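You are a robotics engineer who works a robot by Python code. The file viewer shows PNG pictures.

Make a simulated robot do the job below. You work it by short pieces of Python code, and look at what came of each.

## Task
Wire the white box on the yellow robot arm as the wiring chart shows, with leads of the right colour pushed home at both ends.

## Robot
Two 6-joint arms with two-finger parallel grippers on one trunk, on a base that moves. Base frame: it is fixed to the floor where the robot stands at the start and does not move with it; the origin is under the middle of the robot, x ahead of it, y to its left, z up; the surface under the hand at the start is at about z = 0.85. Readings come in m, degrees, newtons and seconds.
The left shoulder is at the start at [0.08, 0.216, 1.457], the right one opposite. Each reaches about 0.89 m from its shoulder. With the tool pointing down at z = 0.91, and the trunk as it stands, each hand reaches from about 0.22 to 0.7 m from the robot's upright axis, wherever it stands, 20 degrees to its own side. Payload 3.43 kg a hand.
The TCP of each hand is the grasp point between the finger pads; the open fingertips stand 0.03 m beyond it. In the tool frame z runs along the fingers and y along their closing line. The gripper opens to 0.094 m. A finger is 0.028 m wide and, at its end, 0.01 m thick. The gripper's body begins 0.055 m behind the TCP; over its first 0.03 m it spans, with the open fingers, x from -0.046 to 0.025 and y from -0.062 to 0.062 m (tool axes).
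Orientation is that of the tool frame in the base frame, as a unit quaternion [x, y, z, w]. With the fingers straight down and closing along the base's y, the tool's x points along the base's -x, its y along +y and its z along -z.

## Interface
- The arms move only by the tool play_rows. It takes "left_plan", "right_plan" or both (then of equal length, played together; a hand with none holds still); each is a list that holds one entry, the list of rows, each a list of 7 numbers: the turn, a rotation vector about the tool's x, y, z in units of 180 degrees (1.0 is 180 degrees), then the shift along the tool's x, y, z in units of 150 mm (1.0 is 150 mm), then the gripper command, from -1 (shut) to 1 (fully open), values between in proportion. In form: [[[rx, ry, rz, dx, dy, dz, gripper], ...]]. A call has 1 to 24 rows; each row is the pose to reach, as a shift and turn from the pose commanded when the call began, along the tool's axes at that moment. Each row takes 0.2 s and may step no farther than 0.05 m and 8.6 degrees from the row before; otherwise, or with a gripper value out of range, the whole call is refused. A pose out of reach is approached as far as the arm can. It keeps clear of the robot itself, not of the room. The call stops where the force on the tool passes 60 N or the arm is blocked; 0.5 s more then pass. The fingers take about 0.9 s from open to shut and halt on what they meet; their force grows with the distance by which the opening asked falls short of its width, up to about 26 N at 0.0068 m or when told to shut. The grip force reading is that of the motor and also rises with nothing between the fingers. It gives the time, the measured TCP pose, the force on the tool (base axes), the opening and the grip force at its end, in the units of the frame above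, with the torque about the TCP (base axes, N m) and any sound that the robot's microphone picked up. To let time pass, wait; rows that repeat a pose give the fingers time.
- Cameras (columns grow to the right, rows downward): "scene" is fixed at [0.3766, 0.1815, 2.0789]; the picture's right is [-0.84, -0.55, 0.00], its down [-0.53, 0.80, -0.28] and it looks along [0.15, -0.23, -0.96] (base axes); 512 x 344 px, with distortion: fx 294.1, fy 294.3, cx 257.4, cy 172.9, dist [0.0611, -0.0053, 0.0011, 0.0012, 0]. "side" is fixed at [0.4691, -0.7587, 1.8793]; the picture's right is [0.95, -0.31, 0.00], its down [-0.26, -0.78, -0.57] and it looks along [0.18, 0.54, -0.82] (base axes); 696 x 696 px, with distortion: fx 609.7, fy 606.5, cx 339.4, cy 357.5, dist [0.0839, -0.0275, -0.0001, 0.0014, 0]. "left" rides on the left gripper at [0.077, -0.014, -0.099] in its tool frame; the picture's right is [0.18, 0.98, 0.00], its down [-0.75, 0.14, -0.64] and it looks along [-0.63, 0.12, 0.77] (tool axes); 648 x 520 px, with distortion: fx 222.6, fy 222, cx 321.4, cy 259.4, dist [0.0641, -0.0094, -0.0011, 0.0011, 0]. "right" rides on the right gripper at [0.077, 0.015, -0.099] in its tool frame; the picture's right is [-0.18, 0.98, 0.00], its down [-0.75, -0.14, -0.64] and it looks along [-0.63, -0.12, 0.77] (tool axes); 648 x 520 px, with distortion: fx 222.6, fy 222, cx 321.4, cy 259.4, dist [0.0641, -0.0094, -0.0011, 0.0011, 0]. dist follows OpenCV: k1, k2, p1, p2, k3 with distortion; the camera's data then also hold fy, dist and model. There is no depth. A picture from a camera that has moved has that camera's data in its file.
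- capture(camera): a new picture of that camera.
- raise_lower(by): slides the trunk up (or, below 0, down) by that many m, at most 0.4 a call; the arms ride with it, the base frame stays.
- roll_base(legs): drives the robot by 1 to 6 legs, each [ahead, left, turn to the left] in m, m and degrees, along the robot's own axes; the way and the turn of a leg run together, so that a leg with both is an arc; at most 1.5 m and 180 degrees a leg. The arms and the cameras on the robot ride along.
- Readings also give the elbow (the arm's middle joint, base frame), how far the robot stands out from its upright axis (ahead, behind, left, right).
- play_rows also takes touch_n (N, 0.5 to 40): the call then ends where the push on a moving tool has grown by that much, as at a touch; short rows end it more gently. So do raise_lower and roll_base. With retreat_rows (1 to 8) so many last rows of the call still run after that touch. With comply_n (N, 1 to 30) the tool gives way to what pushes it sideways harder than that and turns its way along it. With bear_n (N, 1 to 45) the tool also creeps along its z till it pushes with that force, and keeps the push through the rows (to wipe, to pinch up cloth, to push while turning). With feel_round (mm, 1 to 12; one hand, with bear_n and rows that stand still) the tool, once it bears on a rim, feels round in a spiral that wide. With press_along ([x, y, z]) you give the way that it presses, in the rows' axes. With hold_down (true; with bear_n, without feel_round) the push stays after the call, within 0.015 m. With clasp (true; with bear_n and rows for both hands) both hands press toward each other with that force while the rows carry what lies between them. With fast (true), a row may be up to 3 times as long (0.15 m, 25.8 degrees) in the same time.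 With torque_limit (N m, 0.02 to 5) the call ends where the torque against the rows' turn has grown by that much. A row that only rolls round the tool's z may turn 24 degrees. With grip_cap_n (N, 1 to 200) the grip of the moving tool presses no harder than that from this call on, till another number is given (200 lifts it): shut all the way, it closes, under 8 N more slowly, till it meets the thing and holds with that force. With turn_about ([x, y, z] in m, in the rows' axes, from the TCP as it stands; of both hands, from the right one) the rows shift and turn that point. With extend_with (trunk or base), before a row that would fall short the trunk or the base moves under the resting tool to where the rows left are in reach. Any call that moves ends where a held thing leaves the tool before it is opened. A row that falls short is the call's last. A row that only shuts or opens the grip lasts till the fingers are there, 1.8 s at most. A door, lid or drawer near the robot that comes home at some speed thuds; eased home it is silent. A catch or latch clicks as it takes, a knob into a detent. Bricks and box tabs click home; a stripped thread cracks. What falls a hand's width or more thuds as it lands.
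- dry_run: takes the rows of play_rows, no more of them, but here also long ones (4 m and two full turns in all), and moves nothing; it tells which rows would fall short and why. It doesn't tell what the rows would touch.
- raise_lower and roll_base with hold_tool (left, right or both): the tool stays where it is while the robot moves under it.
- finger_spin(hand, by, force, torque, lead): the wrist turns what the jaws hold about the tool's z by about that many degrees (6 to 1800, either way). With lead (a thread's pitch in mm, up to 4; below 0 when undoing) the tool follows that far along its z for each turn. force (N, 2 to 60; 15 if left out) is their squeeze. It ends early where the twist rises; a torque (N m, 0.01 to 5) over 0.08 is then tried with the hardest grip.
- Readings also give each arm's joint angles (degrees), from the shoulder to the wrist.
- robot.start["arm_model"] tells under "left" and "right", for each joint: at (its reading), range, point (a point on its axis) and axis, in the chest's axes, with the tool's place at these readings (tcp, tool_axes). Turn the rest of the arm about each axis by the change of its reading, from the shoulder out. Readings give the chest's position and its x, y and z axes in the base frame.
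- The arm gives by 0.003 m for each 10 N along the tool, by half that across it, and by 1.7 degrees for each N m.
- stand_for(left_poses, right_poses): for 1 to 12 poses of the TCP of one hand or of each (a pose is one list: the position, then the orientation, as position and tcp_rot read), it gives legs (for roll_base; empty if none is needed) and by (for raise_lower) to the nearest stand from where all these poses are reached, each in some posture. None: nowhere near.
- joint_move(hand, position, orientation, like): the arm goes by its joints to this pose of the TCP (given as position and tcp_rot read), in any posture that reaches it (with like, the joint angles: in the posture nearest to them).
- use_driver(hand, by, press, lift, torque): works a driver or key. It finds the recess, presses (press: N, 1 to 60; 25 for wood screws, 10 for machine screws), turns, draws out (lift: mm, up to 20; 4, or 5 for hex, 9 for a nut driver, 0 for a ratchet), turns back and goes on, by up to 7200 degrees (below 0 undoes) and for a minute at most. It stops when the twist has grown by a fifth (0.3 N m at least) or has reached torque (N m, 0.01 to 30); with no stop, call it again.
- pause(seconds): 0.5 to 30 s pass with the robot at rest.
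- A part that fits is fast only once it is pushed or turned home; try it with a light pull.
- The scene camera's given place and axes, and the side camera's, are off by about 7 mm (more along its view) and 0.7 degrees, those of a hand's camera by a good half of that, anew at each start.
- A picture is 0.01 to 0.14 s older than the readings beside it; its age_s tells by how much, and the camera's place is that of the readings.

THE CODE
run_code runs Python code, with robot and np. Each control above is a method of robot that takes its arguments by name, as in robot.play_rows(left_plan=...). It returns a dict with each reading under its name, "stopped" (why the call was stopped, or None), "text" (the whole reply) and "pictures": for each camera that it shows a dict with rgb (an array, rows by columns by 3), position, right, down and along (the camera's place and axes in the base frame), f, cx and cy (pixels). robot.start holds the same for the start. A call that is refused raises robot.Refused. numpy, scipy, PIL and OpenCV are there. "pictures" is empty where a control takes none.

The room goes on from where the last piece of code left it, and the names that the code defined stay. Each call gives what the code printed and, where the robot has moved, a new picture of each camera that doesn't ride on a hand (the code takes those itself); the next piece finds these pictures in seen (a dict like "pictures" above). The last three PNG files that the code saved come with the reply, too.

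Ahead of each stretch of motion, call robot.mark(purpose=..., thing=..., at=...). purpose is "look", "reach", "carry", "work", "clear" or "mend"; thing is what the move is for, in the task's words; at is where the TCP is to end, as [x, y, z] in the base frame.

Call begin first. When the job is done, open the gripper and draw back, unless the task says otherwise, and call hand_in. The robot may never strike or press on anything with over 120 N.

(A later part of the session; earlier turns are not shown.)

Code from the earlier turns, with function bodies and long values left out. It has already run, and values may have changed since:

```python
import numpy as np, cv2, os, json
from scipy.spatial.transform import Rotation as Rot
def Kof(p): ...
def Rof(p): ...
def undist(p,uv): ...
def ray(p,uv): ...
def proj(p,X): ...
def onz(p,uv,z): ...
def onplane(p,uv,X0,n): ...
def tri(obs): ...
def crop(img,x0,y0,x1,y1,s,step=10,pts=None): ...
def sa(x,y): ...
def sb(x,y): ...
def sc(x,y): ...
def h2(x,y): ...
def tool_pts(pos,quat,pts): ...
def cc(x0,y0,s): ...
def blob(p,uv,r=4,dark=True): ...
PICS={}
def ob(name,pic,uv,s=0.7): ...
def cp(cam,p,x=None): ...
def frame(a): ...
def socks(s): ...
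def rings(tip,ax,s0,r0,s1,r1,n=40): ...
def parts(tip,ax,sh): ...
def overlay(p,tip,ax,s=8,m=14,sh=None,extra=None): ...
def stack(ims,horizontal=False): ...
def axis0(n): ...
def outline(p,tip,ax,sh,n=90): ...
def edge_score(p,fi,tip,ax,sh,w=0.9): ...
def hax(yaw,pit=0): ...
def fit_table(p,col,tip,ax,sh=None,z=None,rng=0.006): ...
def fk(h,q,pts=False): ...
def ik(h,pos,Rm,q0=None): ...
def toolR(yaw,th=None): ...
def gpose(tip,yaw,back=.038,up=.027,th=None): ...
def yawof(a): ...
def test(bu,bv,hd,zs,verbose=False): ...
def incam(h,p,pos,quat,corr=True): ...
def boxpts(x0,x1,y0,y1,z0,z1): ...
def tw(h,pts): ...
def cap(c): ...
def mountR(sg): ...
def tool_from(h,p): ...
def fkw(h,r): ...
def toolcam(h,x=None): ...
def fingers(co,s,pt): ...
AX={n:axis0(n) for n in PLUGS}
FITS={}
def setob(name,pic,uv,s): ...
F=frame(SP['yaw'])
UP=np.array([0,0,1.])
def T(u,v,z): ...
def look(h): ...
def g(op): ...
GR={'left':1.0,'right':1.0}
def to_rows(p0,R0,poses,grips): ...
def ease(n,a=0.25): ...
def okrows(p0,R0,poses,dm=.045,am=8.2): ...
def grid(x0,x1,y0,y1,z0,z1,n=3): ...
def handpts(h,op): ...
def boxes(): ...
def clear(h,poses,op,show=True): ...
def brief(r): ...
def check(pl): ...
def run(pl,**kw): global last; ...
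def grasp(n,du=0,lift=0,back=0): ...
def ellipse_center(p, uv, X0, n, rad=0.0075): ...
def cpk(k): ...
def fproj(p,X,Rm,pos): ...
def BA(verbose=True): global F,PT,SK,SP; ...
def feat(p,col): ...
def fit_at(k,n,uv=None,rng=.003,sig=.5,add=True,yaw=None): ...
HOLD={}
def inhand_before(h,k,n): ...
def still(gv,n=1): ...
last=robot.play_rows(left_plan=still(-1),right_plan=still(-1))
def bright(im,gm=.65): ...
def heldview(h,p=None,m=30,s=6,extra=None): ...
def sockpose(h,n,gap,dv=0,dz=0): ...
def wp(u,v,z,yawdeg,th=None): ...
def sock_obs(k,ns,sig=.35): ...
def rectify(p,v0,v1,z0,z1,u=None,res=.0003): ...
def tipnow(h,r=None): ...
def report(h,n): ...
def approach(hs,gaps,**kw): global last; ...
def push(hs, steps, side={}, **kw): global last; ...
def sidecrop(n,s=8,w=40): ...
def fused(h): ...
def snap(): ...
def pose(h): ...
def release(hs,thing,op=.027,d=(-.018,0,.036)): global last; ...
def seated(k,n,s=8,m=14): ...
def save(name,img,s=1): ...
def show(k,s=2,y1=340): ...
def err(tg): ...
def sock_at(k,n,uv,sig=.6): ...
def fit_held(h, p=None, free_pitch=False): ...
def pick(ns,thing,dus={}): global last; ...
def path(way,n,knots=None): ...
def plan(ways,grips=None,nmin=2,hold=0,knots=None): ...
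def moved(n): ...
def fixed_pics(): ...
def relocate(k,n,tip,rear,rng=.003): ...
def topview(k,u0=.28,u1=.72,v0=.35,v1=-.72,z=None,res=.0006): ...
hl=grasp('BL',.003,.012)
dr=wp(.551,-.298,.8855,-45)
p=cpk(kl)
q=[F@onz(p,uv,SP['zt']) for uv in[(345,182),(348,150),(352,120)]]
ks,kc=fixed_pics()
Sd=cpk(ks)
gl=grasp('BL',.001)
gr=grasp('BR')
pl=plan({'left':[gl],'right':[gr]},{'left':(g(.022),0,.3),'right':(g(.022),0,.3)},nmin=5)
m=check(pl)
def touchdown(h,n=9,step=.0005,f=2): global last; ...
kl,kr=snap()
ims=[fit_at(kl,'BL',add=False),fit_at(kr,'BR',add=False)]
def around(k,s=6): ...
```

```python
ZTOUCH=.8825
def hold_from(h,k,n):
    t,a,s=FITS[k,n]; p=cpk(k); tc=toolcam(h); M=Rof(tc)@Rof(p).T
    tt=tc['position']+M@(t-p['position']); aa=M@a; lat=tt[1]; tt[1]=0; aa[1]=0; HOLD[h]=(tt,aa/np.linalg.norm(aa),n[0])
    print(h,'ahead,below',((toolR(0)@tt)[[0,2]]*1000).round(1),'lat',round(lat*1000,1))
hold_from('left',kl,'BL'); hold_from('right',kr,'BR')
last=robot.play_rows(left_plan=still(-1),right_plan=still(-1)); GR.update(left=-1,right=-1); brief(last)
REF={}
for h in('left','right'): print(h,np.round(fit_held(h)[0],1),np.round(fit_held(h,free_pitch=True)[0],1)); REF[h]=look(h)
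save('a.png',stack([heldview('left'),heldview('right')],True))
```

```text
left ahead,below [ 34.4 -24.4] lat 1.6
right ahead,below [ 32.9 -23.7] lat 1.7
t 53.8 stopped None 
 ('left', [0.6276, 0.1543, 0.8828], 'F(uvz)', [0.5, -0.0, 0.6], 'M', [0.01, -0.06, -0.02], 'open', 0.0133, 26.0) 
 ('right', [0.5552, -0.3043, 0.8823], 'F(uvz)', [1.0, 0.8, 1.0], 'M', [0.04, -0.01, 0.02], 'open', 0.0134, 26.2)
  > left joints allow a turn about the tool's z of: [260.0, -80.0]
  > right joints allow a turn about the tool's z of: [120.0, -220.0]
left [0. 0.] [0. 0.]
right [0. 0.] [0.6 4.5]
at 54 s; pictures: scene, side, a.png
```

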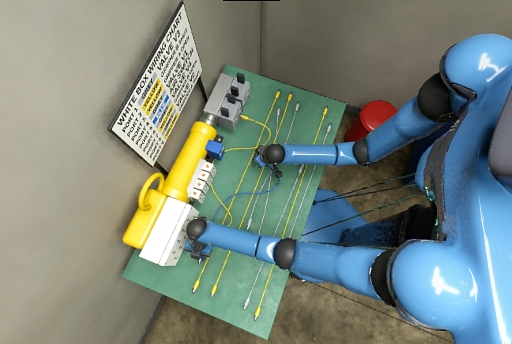

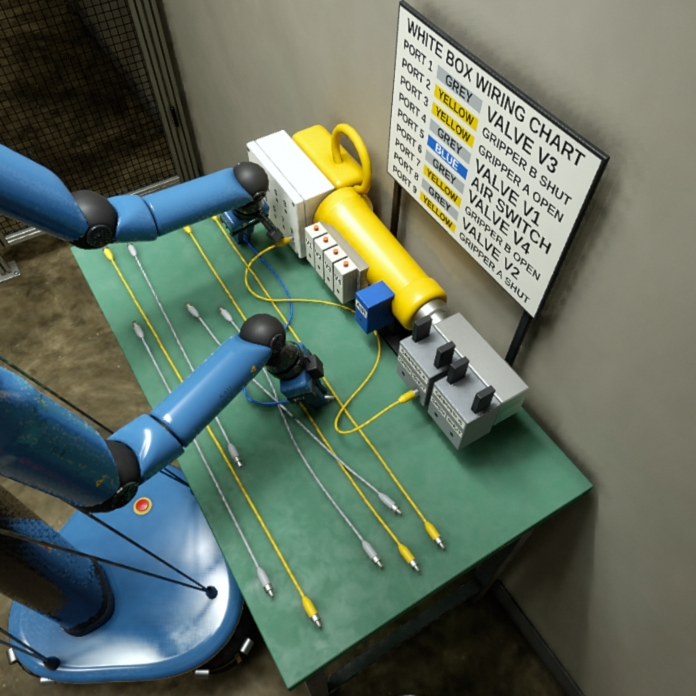

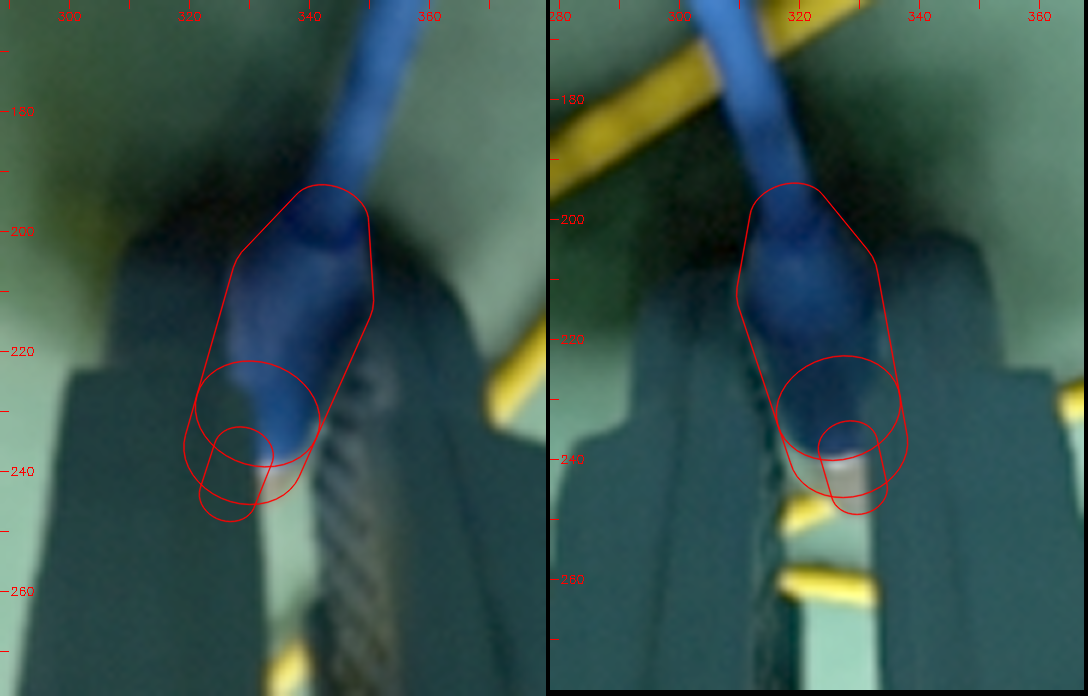

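```python
def carry(ns,ways,thing,knots=None,nmin=12,gap=.02,mmin=.002):
    global kl,kr
    tg={h:sockpose(h,n,gap) for h,n in ns.items()}
    pl=plan({h:ways[h]+[tg[h]] for h in ns},knots=knots,nmin=nmin); m=check(pl)
    if m<mmin: print('NOT RUN'); return
    robot.mark(purpose='carry',thing=thing,at=list(list(tg.values())[0][0])); run(pl)
    kl,kr=snap(); err(tg); ims=[]
    for h in ns:
        print(h,'slip',np.round(fit_held(h)[0],1),np.round(fit_held(h,free_pitch=True)[0],1)); ims+=[heldview(h,REF[h],m=14,s=7),heldview(h,m=14,s=7)]
    save('a.png',stack([show(kl),show(kr)])); save('b.png',stack(ims,True))
carry({'left':'P5','right':'AIR'},{'left':[wp(.62,.15,.908,90),wp(.608,.128,.942,40)],'right':[wp(.556,-.302,.91,-23),wp(.59,-.262,.953,-10)]},'blue lead',knots=[.2,.62,1],nmin=16)
```

```text
left clear [(('cam', 'plugP9'), 3, 0), (('body', 'box'), 17, 0), (('cam', 'box'), 18, 0), (('finger', 'box'), 30, 17)]
right clear [(('finger', 'air'), 28, 17), (('body', 'air'), 54, 17), (('body', 'valves'), 54, 17), (('finger', 'valves'), 55, 17)]
rows 18 dry: every row is in reach
t 58.0 stopped None 
 ('left', [0.644, 0.1161, 0.95], 'F(uvz)', [0.3, 0.2, -0.8], 'M', [0.03, 0.02, 0.02], 'open', 0.0133, 26.5) 
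 ('right', [0.6441, -0.2416, 0.9642], 'F(uvz)', [-0.8, 0.5, 0.1], 'M', [0.02, -0.03, 0.0], 'open', 0.0134, 25.7)
  > left joints allow a turn about the tool's z of: [160.0, -180.0]
  > right joints allow a turn about the tool's z of: [150.0, -190.0]
left err mm [ 0.6 -0.7  0. ] deg [-0.25 -0.1  -0.09]
right err mm [-0.5 -0.4  0.5] deg [ 0.07  0.16 -0.02]
left slip [2.2 0. ] [0.6 5.5]
right slip [2. 0.] [1. 6.]
at 58 s; pictures: scene, side, a.png, b.png
```

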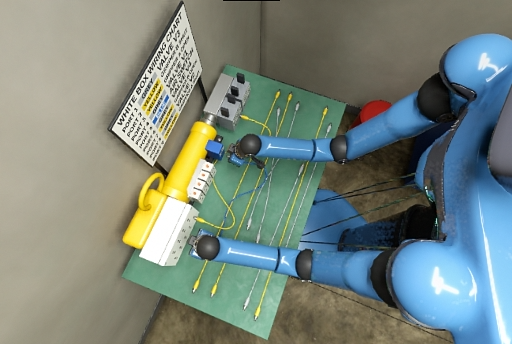

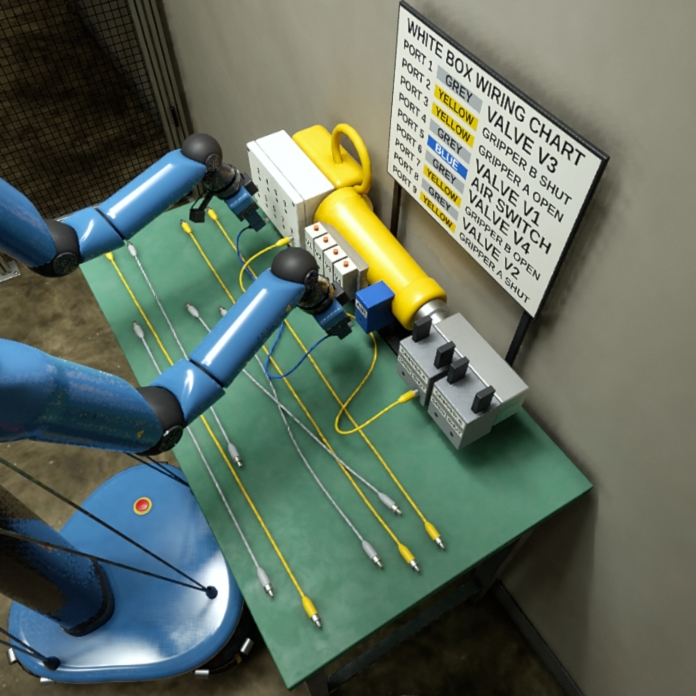

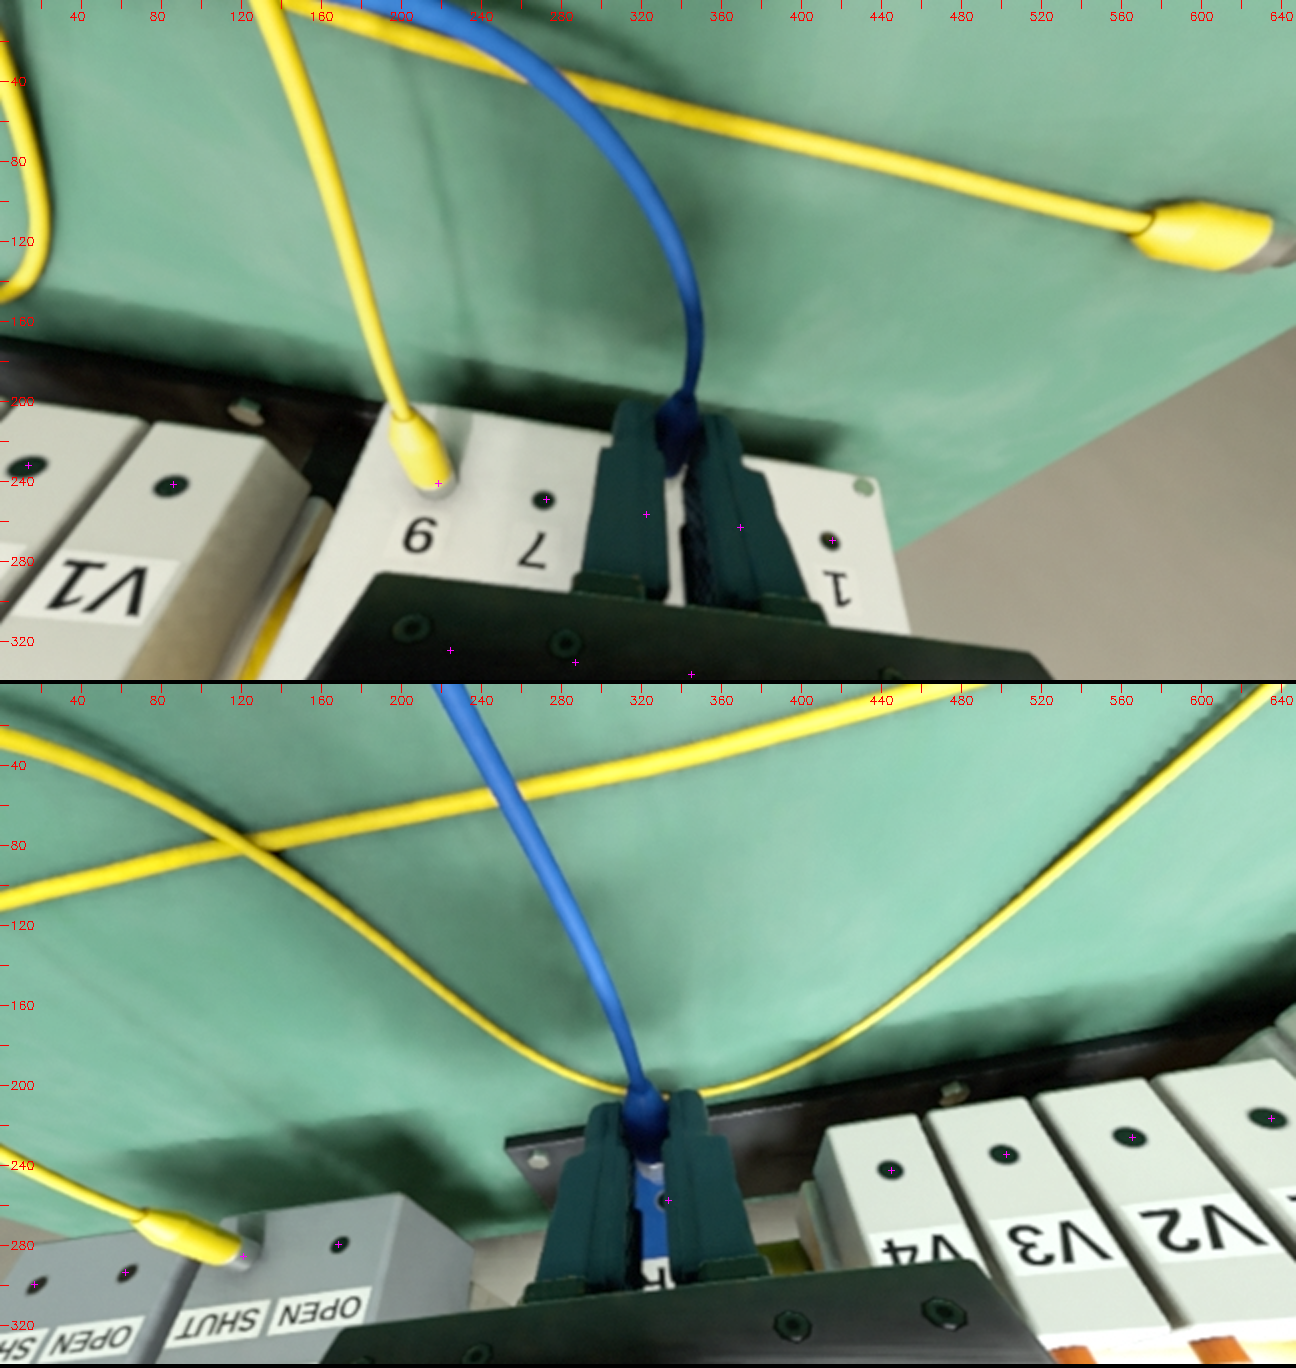

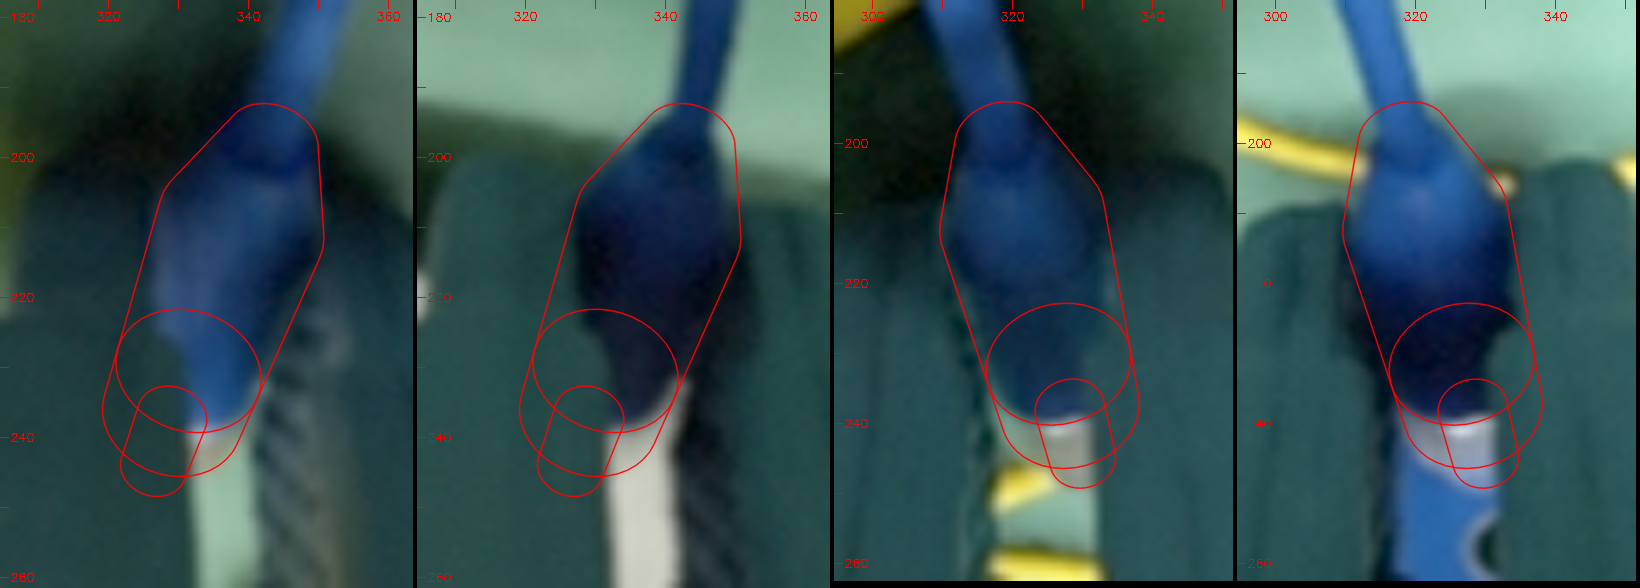

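```python
ims=[sock_obs(kl,['V1','P7','P1']),sock_obs(kr,['AO','V4','V3','V2'])]; BA(False)
def tipnow(h,r=None):
    t,Rm=pose(h); return F@(t+Rm@HOLD[h][0])
def report(h,n): print(h,n,'tip-socket mm',((tipnow(h)-F@SK[n])*1000).round(1))
def setpins(ns,thing,deep=.003,f=8):
    for h,n in ns.items(): report(h,n)
    h,n=list(ns.items())[0]; robot.mark(purpose='work',thing=thing,at=list(sockpose(h,n,-.008)[0]))
    approach(ns,[.015,.010,.006,.004]+list(np.arange(.003,-deep-.0001,-.001))+[-deep],touch_n=f)
OFF={}
setpins({'left':'P5','right':'AIR'},'blue lead into port 5 and the air switch')
```

```text
L12 V1 dv,dz [-0.2  0.6] r 4.3
L12 P7 dv,dz [-0.9  0.6] r 4.2
L12 P1 dv,dz [-1.4  0.4] r 4.2
R12 AO dv,dz [0.7 0.4] r 4.1
R12 V4 dv,dz [-0.5 -0.2] r 4.3
R12 V3 dv,dz [-0.6 -0.2] r 4.3
R12 V2 dv,dz [-0.7 -0.2] r 4.4
left P5 tip-socket mm [-19.8   0.4  -0.3]
right AIR tip-socket mm [-20.7  -0.1   0.2]
t 60.4 stopped stopped in row 10 (right hand): the force on the tool changed by as much as was asked; the commanded pose now lies on the row's line, as far along as the tool got 
 ('left', [0.6612, 0.1168, 0.9508], 'F(uvz)', [-0.5, 0.1, -0.4], 'M', [0.01, 0.0, -0.02], 'open', 0.0133, 25.3) 
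 ('right', [0.661, -0.2408, 0.9631], 'F(uvz)', [-2.5, -0.1, 0.1], 'M', [-0.01, 0.08, 0.0], 'open', 0.0134, 25.7)
  > left joints allow a turn about the tool's z of: [160.0, -180.0]
  > right joints allow a turn about the tool's z of: [150.0, -190.0]
  > stopped in row 10 (right hand): the force on the tool changed by as much as was asked; the commanded pose now lies on the row's line, as far along as the tool got
left P5 tip-socket mm [-2.2 -0.5  0.9]
right AIR tip-socket mm [-4.  -0.1 -1.1]
at 60 s; pictures: scene, side
```

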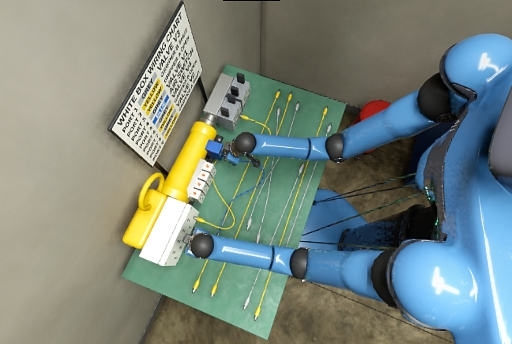

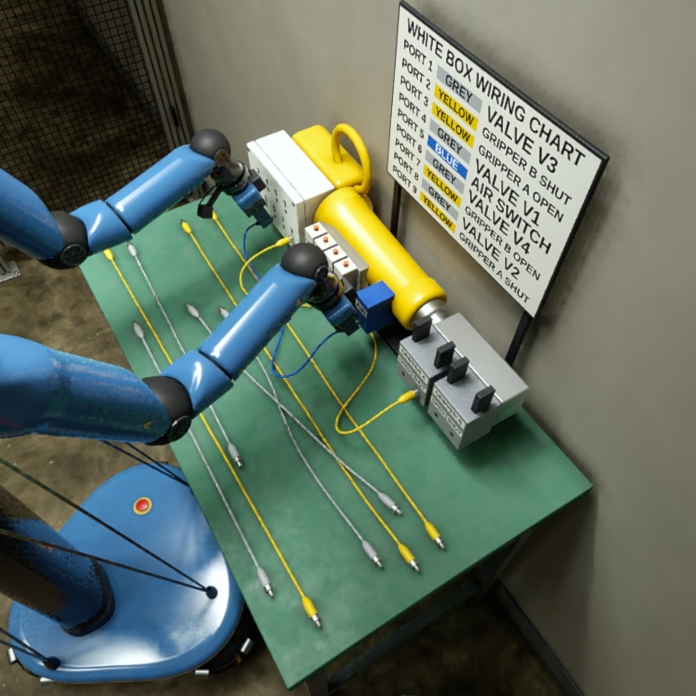

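```python
kl,kr=snap(); ks,kc=fixed_pics()
ims=[sock_obs(kl,['V1','P7','P1']),sock_obs(kr,['AO','V4','V3','V2'])]; BA(False)
report('left','P5'); report('right','AIR')
t,Rm=pose('right'); Sd=cpk(ks); Sd['rgb']=bright(Sd['rgb'],.7)
a=np.linspace(0,2*np.pi,12); ring=SK['AIR']+.0042*(np.outer(np.cos(a),F[1])+np.outer(np.sin(a),UP))
p=cpk(kr); p['rgb']=bright(p['rgb'],.6)
save('a.png',stack([crop(Sd['rgb'],335,300,380,340,14),overlay(p,t+Rm@HOLD['right'][0],Rm@HOLD['right'][1],s=12,m=12,extra=proj(p,ring)),crop(p['rgb'],298,182,350,262,12)],True))
```

```text
L13 V1 dv,dz [-0.7 -0.6] r 4.3
L13 P7 dv,dz [-0.2 -0.5] r 4.3
L13 P1 dv,dz [ 0.1 -0.2] r 4.3
R13 AO dv,dz [ 0.5 -0.1] r 4.1
R13 V4 dv,dz [-0.2 -0.4] r 4.4
R13 V3 dv,dz [-0.1 -0.5] r 4.4
R13 V2 dv,dz [-0.  -0.5] r 4.4
left P5 tip-socket mm [-1.9 -0.3  1.1]
right AIR tip-socket mm [-4.1  0.  -0.7]
at 60 s; pictures: a.png
```

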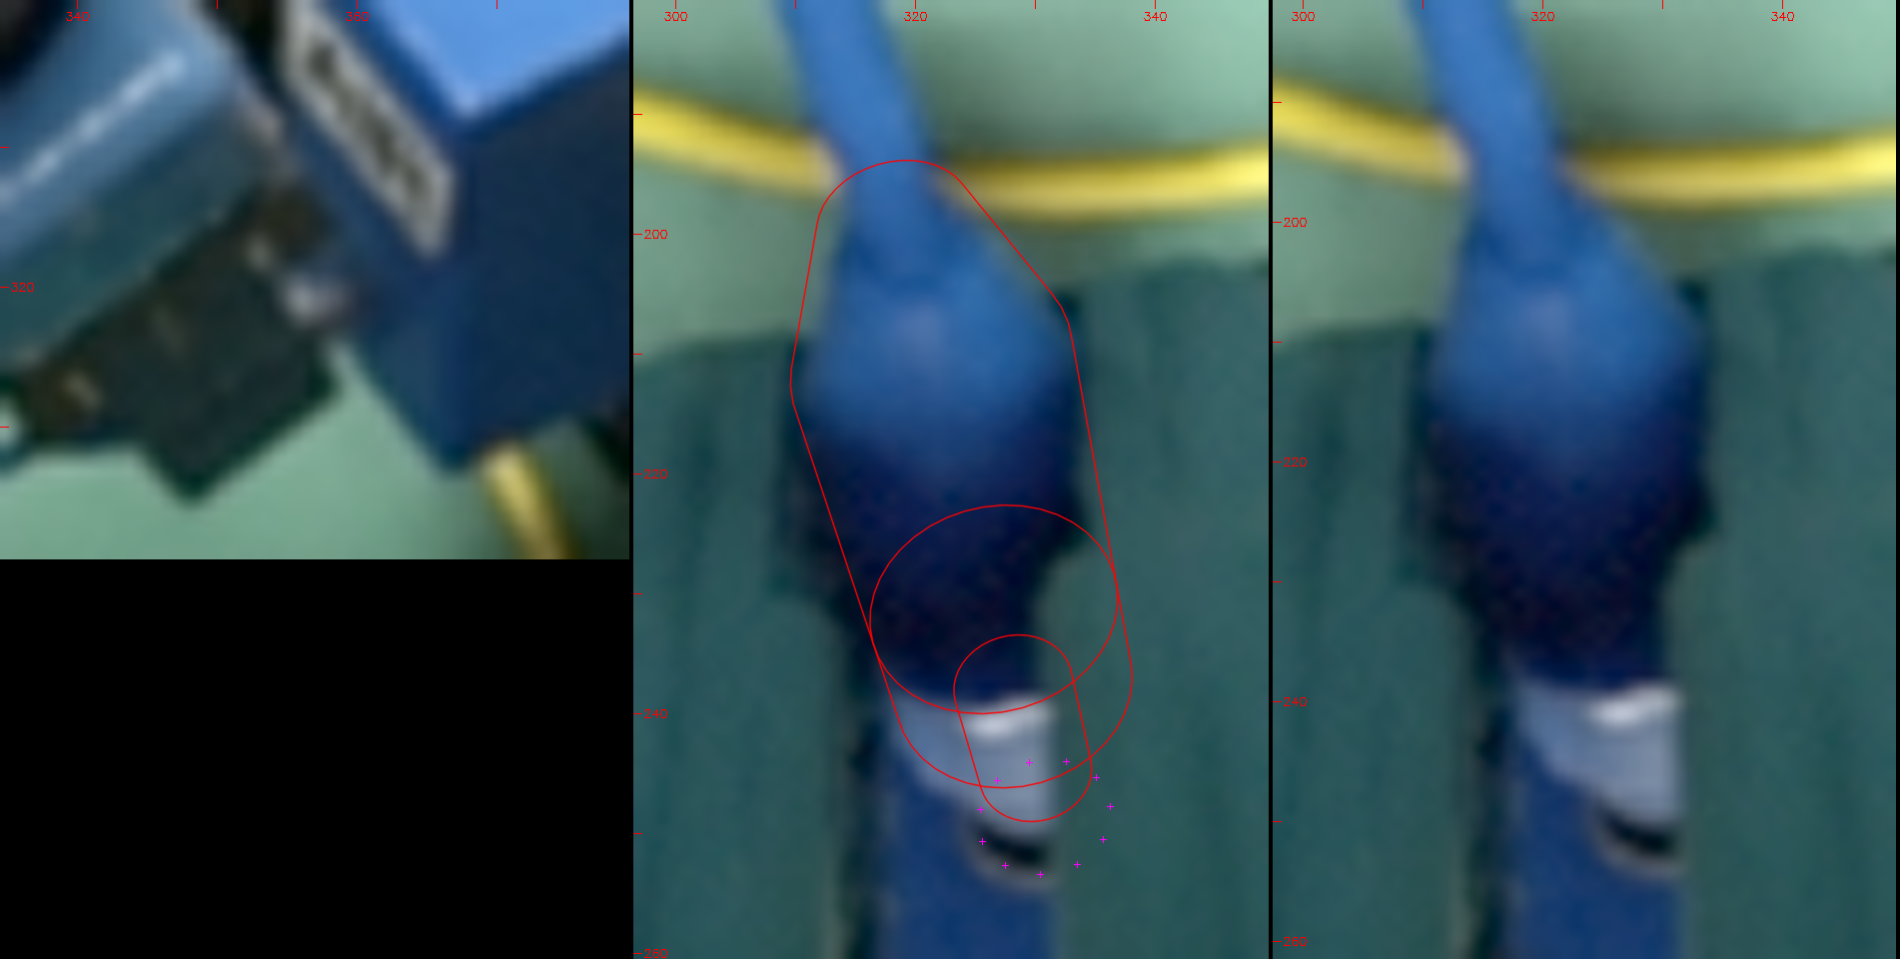

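```python
def correct_hold(h):
    tt,aa,c=HOLD[h]; HOLD[h]=(tt+toolR(0).T@np.array([.0023,0,-.0013]),aa,c)
correct_hold('left'); correct_hold('right')
push({'right':'AIR'},[-.001,0,.001,.002,.003,.004,.005,.005],{'right':(0,.0019)},touch_n=8)
report('left','P5')
```

```text
t 62.2 stopped None 
 ('left', [0.6608, 0.1169, 0.9508], 'F(uvz)', [0.1, -0.4, -0.8], 'M', [-0.01, 0.0, -0.02], 'open', 0.0133, 25.9) 
 ('right', [0.6652, -0.2405, 0.9654], 'F(uvz)', [-5.4, 1.8, -1.8], 'M', [0.04, 0.22, 0.09], 'open', 0.0134, 25.8)
  > right joints allow a turn about the tool's z of: [150.0, -190.0]
right AIR tip-socket mm [ 2.5  1.2 -0.2]
left P5 tip-socket mm [-0.3 -0.4 -0.4]
at 62 s; pictures: scene, side
```

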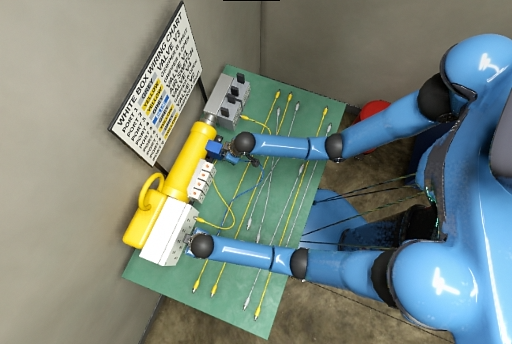

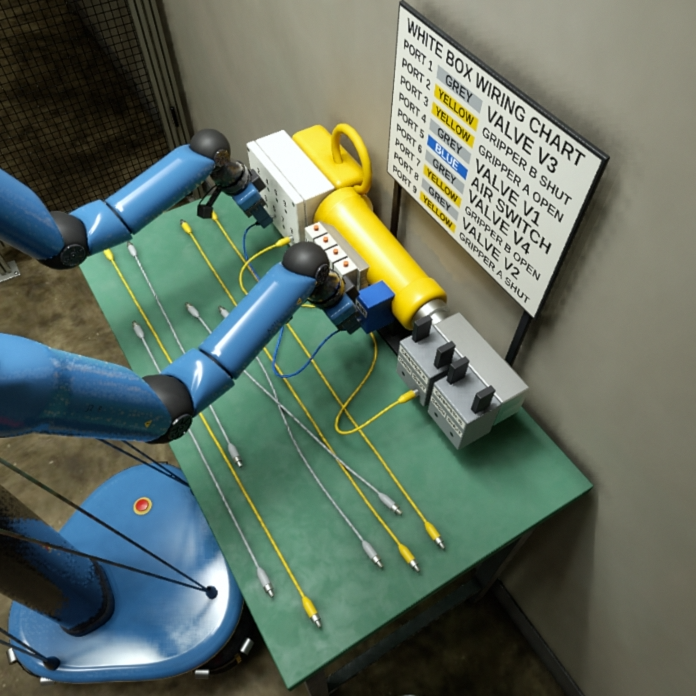

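```python
def uforce(h): return F@np.array(last[h+'_force'])
def press(h,n):
    f=uforce(h); side=tuple(np.clip(np.where(abs(f[1:])>1.2,f[1:]*.0003,0),-.0008,.0008))
    push({h:n},np.arange(.001,.0191,.001),{h:side},touch_n=float(max(12,20+min(f[0],0))))
    return 'snap' in last['text']
ok=press('right','AIR')
d0=tipnow('left')[0]
push({'left':'P5'},[.001,.002,.003,.004,.005,.005],touch_n=8)
if last['stopped'] is None and tipnow('left')[0]-F[0]@SK['P5']>.0015: press('left','P5')
```

```text
t 65.8 stopped stopped in row 15 (right hand): the force on the tool changed by as much as was asked; the commanded pose now lies on the row's line, as far along as the tool got 
 ('left', [0.6604, 0.1174, 0.95], 'F(uvz)', [-0.4, 0.3, -0.2], 'M', [0.01, -0.05, -0.01], 'open', 0.0133, 25.8) 
 ('right', [0.6707, -0.2396, 0.9657], 'F(uvz)', [-5.7, 0.6, 1.5], 'M', [-0.04, 0.11, 0.05], 'open', 0.0134, 26.4)
  > right joints allow a turn about the tool's z of: [150.0, -190.0]
  > heard: snap
  > stopped in row 15 (right hand): the force on the tool changed by as much as was asked; the commanded pose now lies on the row's line, as far along as the tool got
right AIR tip-socket mm [8.2 0.9 0.4]
t 67.2 stopped None 
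 ('left', [0.6638, 0.1166, 0.9506], 'F(uvz)', [-3.4, 0.4, 0.2], 'M', [-0.05, 0.11, -0.01], 'open', 0.0133, 25.7) 
 ('right', [0.6707, -0.2397, 0.9657], 'F(uvz)', [-6.4, 0.4, -1.4], 'M', [-0.06, 0.17, 0.0], 'open', 0.0134, 26.0)
  > left joints allow a turn about the tool's z of: [160.0, -180.0]
left P5 tip-socket mm [ 3.3  0.2 -0.9]
t 70.7 stopped stopped in row 15 (left hand): the force on the tool changed by as much as was asked; the commanded pose now lies on the row's line, as far along as the tool got 
 ('left', [0.671, 0.1175, 0.9518], 'F(uvz)', [-6.1, 0.8, 0.4], 'M', [0.0, 0.06, -0.02], 'open', 0.0133, 26.0) 
 ('right', [0.6708, -0.2397, 0.9657], 'F(uvz)', [-6.5, 0.4, 0.0], 'M', [-0.03, 0.15, 0.04], 'open', 0.0134, 25.9)
  > left joints allow a turn about the tool's z of: [160.0, -180.0]
  > heard: snap
  > stopped in row 15 (left hand): the force on the tool changed by as much as was asked; the commanded pose now lies on the row's line, as far along as the tool got
left P5 tip-socket mm [ 9.1  0.1 -0.3]
at 71 s; pictures: scene, side
```

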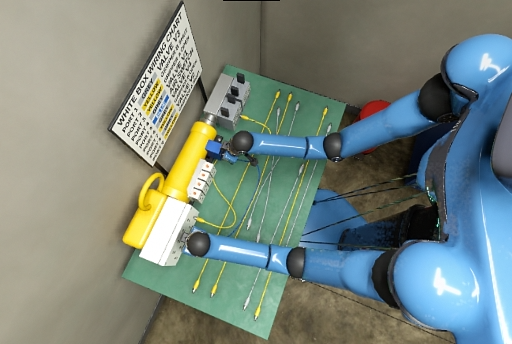

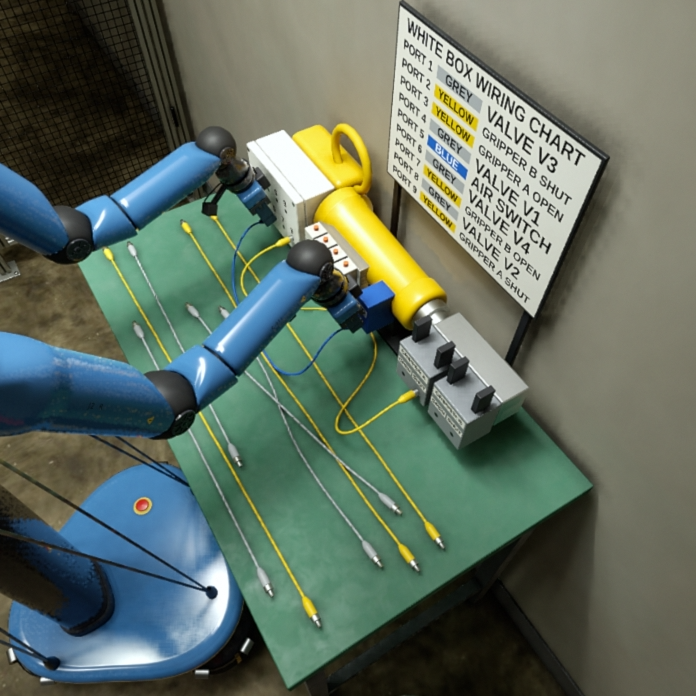

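```python
def pulltest(ns,thing,want=3.5):
    global last
    out={}; u0={}
    for h in ns:
        p0,R0=pose(h); f=uforce(h); d=float(np.clip((want-f[0])*.00068,.002,.008)); u0[h]=p0@F[0]
        out[h+'_plan']=[to_rows(p0,R0,[(p0-F[0]*d*s,R0) for s in(.35,.7,1,1,1,1)],[GR[h]]*6)]
    robot.mark(purpose='work',thing=thing+', light pull',at=list(p0-F[0]*d))
    last=robot.play_rows(**out); brief(last); ok=True
    for h in ns:
        mv=(u0[h]-pose(h)[0]@F[0])*1000; print(h,'came back',round(mv,1),'mm at',round(uforce(h)[0],1),'N'); ok&=(mv<2 and uforce(h)[0]>1.3)
    return ok
def after(ns):
    global kl,kr,ks,kc
    kl,kr=snap(); ks,kc=fixed_pics(); k={'left':kl,'right':kr}
    save('a.png',stack([show(kl),show(kr)])); save('b.png',stack([seated(k[h],n) for h,n in ns.items()],True)); save('c.png',stack([topview(ks),topview(kc)]))
ns={'left':'P5','right':'AIR'}
if pulltest(ns,'blue lead'):
    release(ns,'blue lead'); after(ns)
```

```text
t 72.0 stopped None 
 ('left', [0.6702, 0.1171, 0.95], 'F(uvz)', [4.5, 1.1, 1.5], 'M', [0.04, -0.11, 0.04], 'open', 0.0133, 26.1) 
 ('right', [0.6704, -0.2397, 0.9653], 'F(uvz)', [5.7, -0.7, 1.6], 'M', [0.01, -0.14, -0.03], 'open', 0.0134, 26.0)
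  > left joints allow a turn about the tool's z of: [160.0, -180.0]
  > right joints allow a turn about the tool's z of: [150.0, -190.0]
left came back 0.4 mm at 4.5 N
right came back 0.6 mm at 5.7 N
t 74.8 stopped None 
 ('left', [0.6491, 0.117, 0.9869], 'F(uvz)', [-0.4, -0.2, 0.8], 'M', [0.02, 0.05, 0.01], 'open', 0.0272, 0.0) 
 ('right', [0.6491, -0.2413, 1.0006], 'F(uvz)', [0.2, -0.3, -0.5], 'M', [-0.01, 0.0, 0.0], 'open', 0.0272, 0.2)
  > left joints allow a turn about the tool's z of: [160.0, -180.0]
  > right joints allow a turn about the tool's z of: [150.0, -190.0]
at 75 s; pictures: scene, side, a.png, b.png, c.png
```

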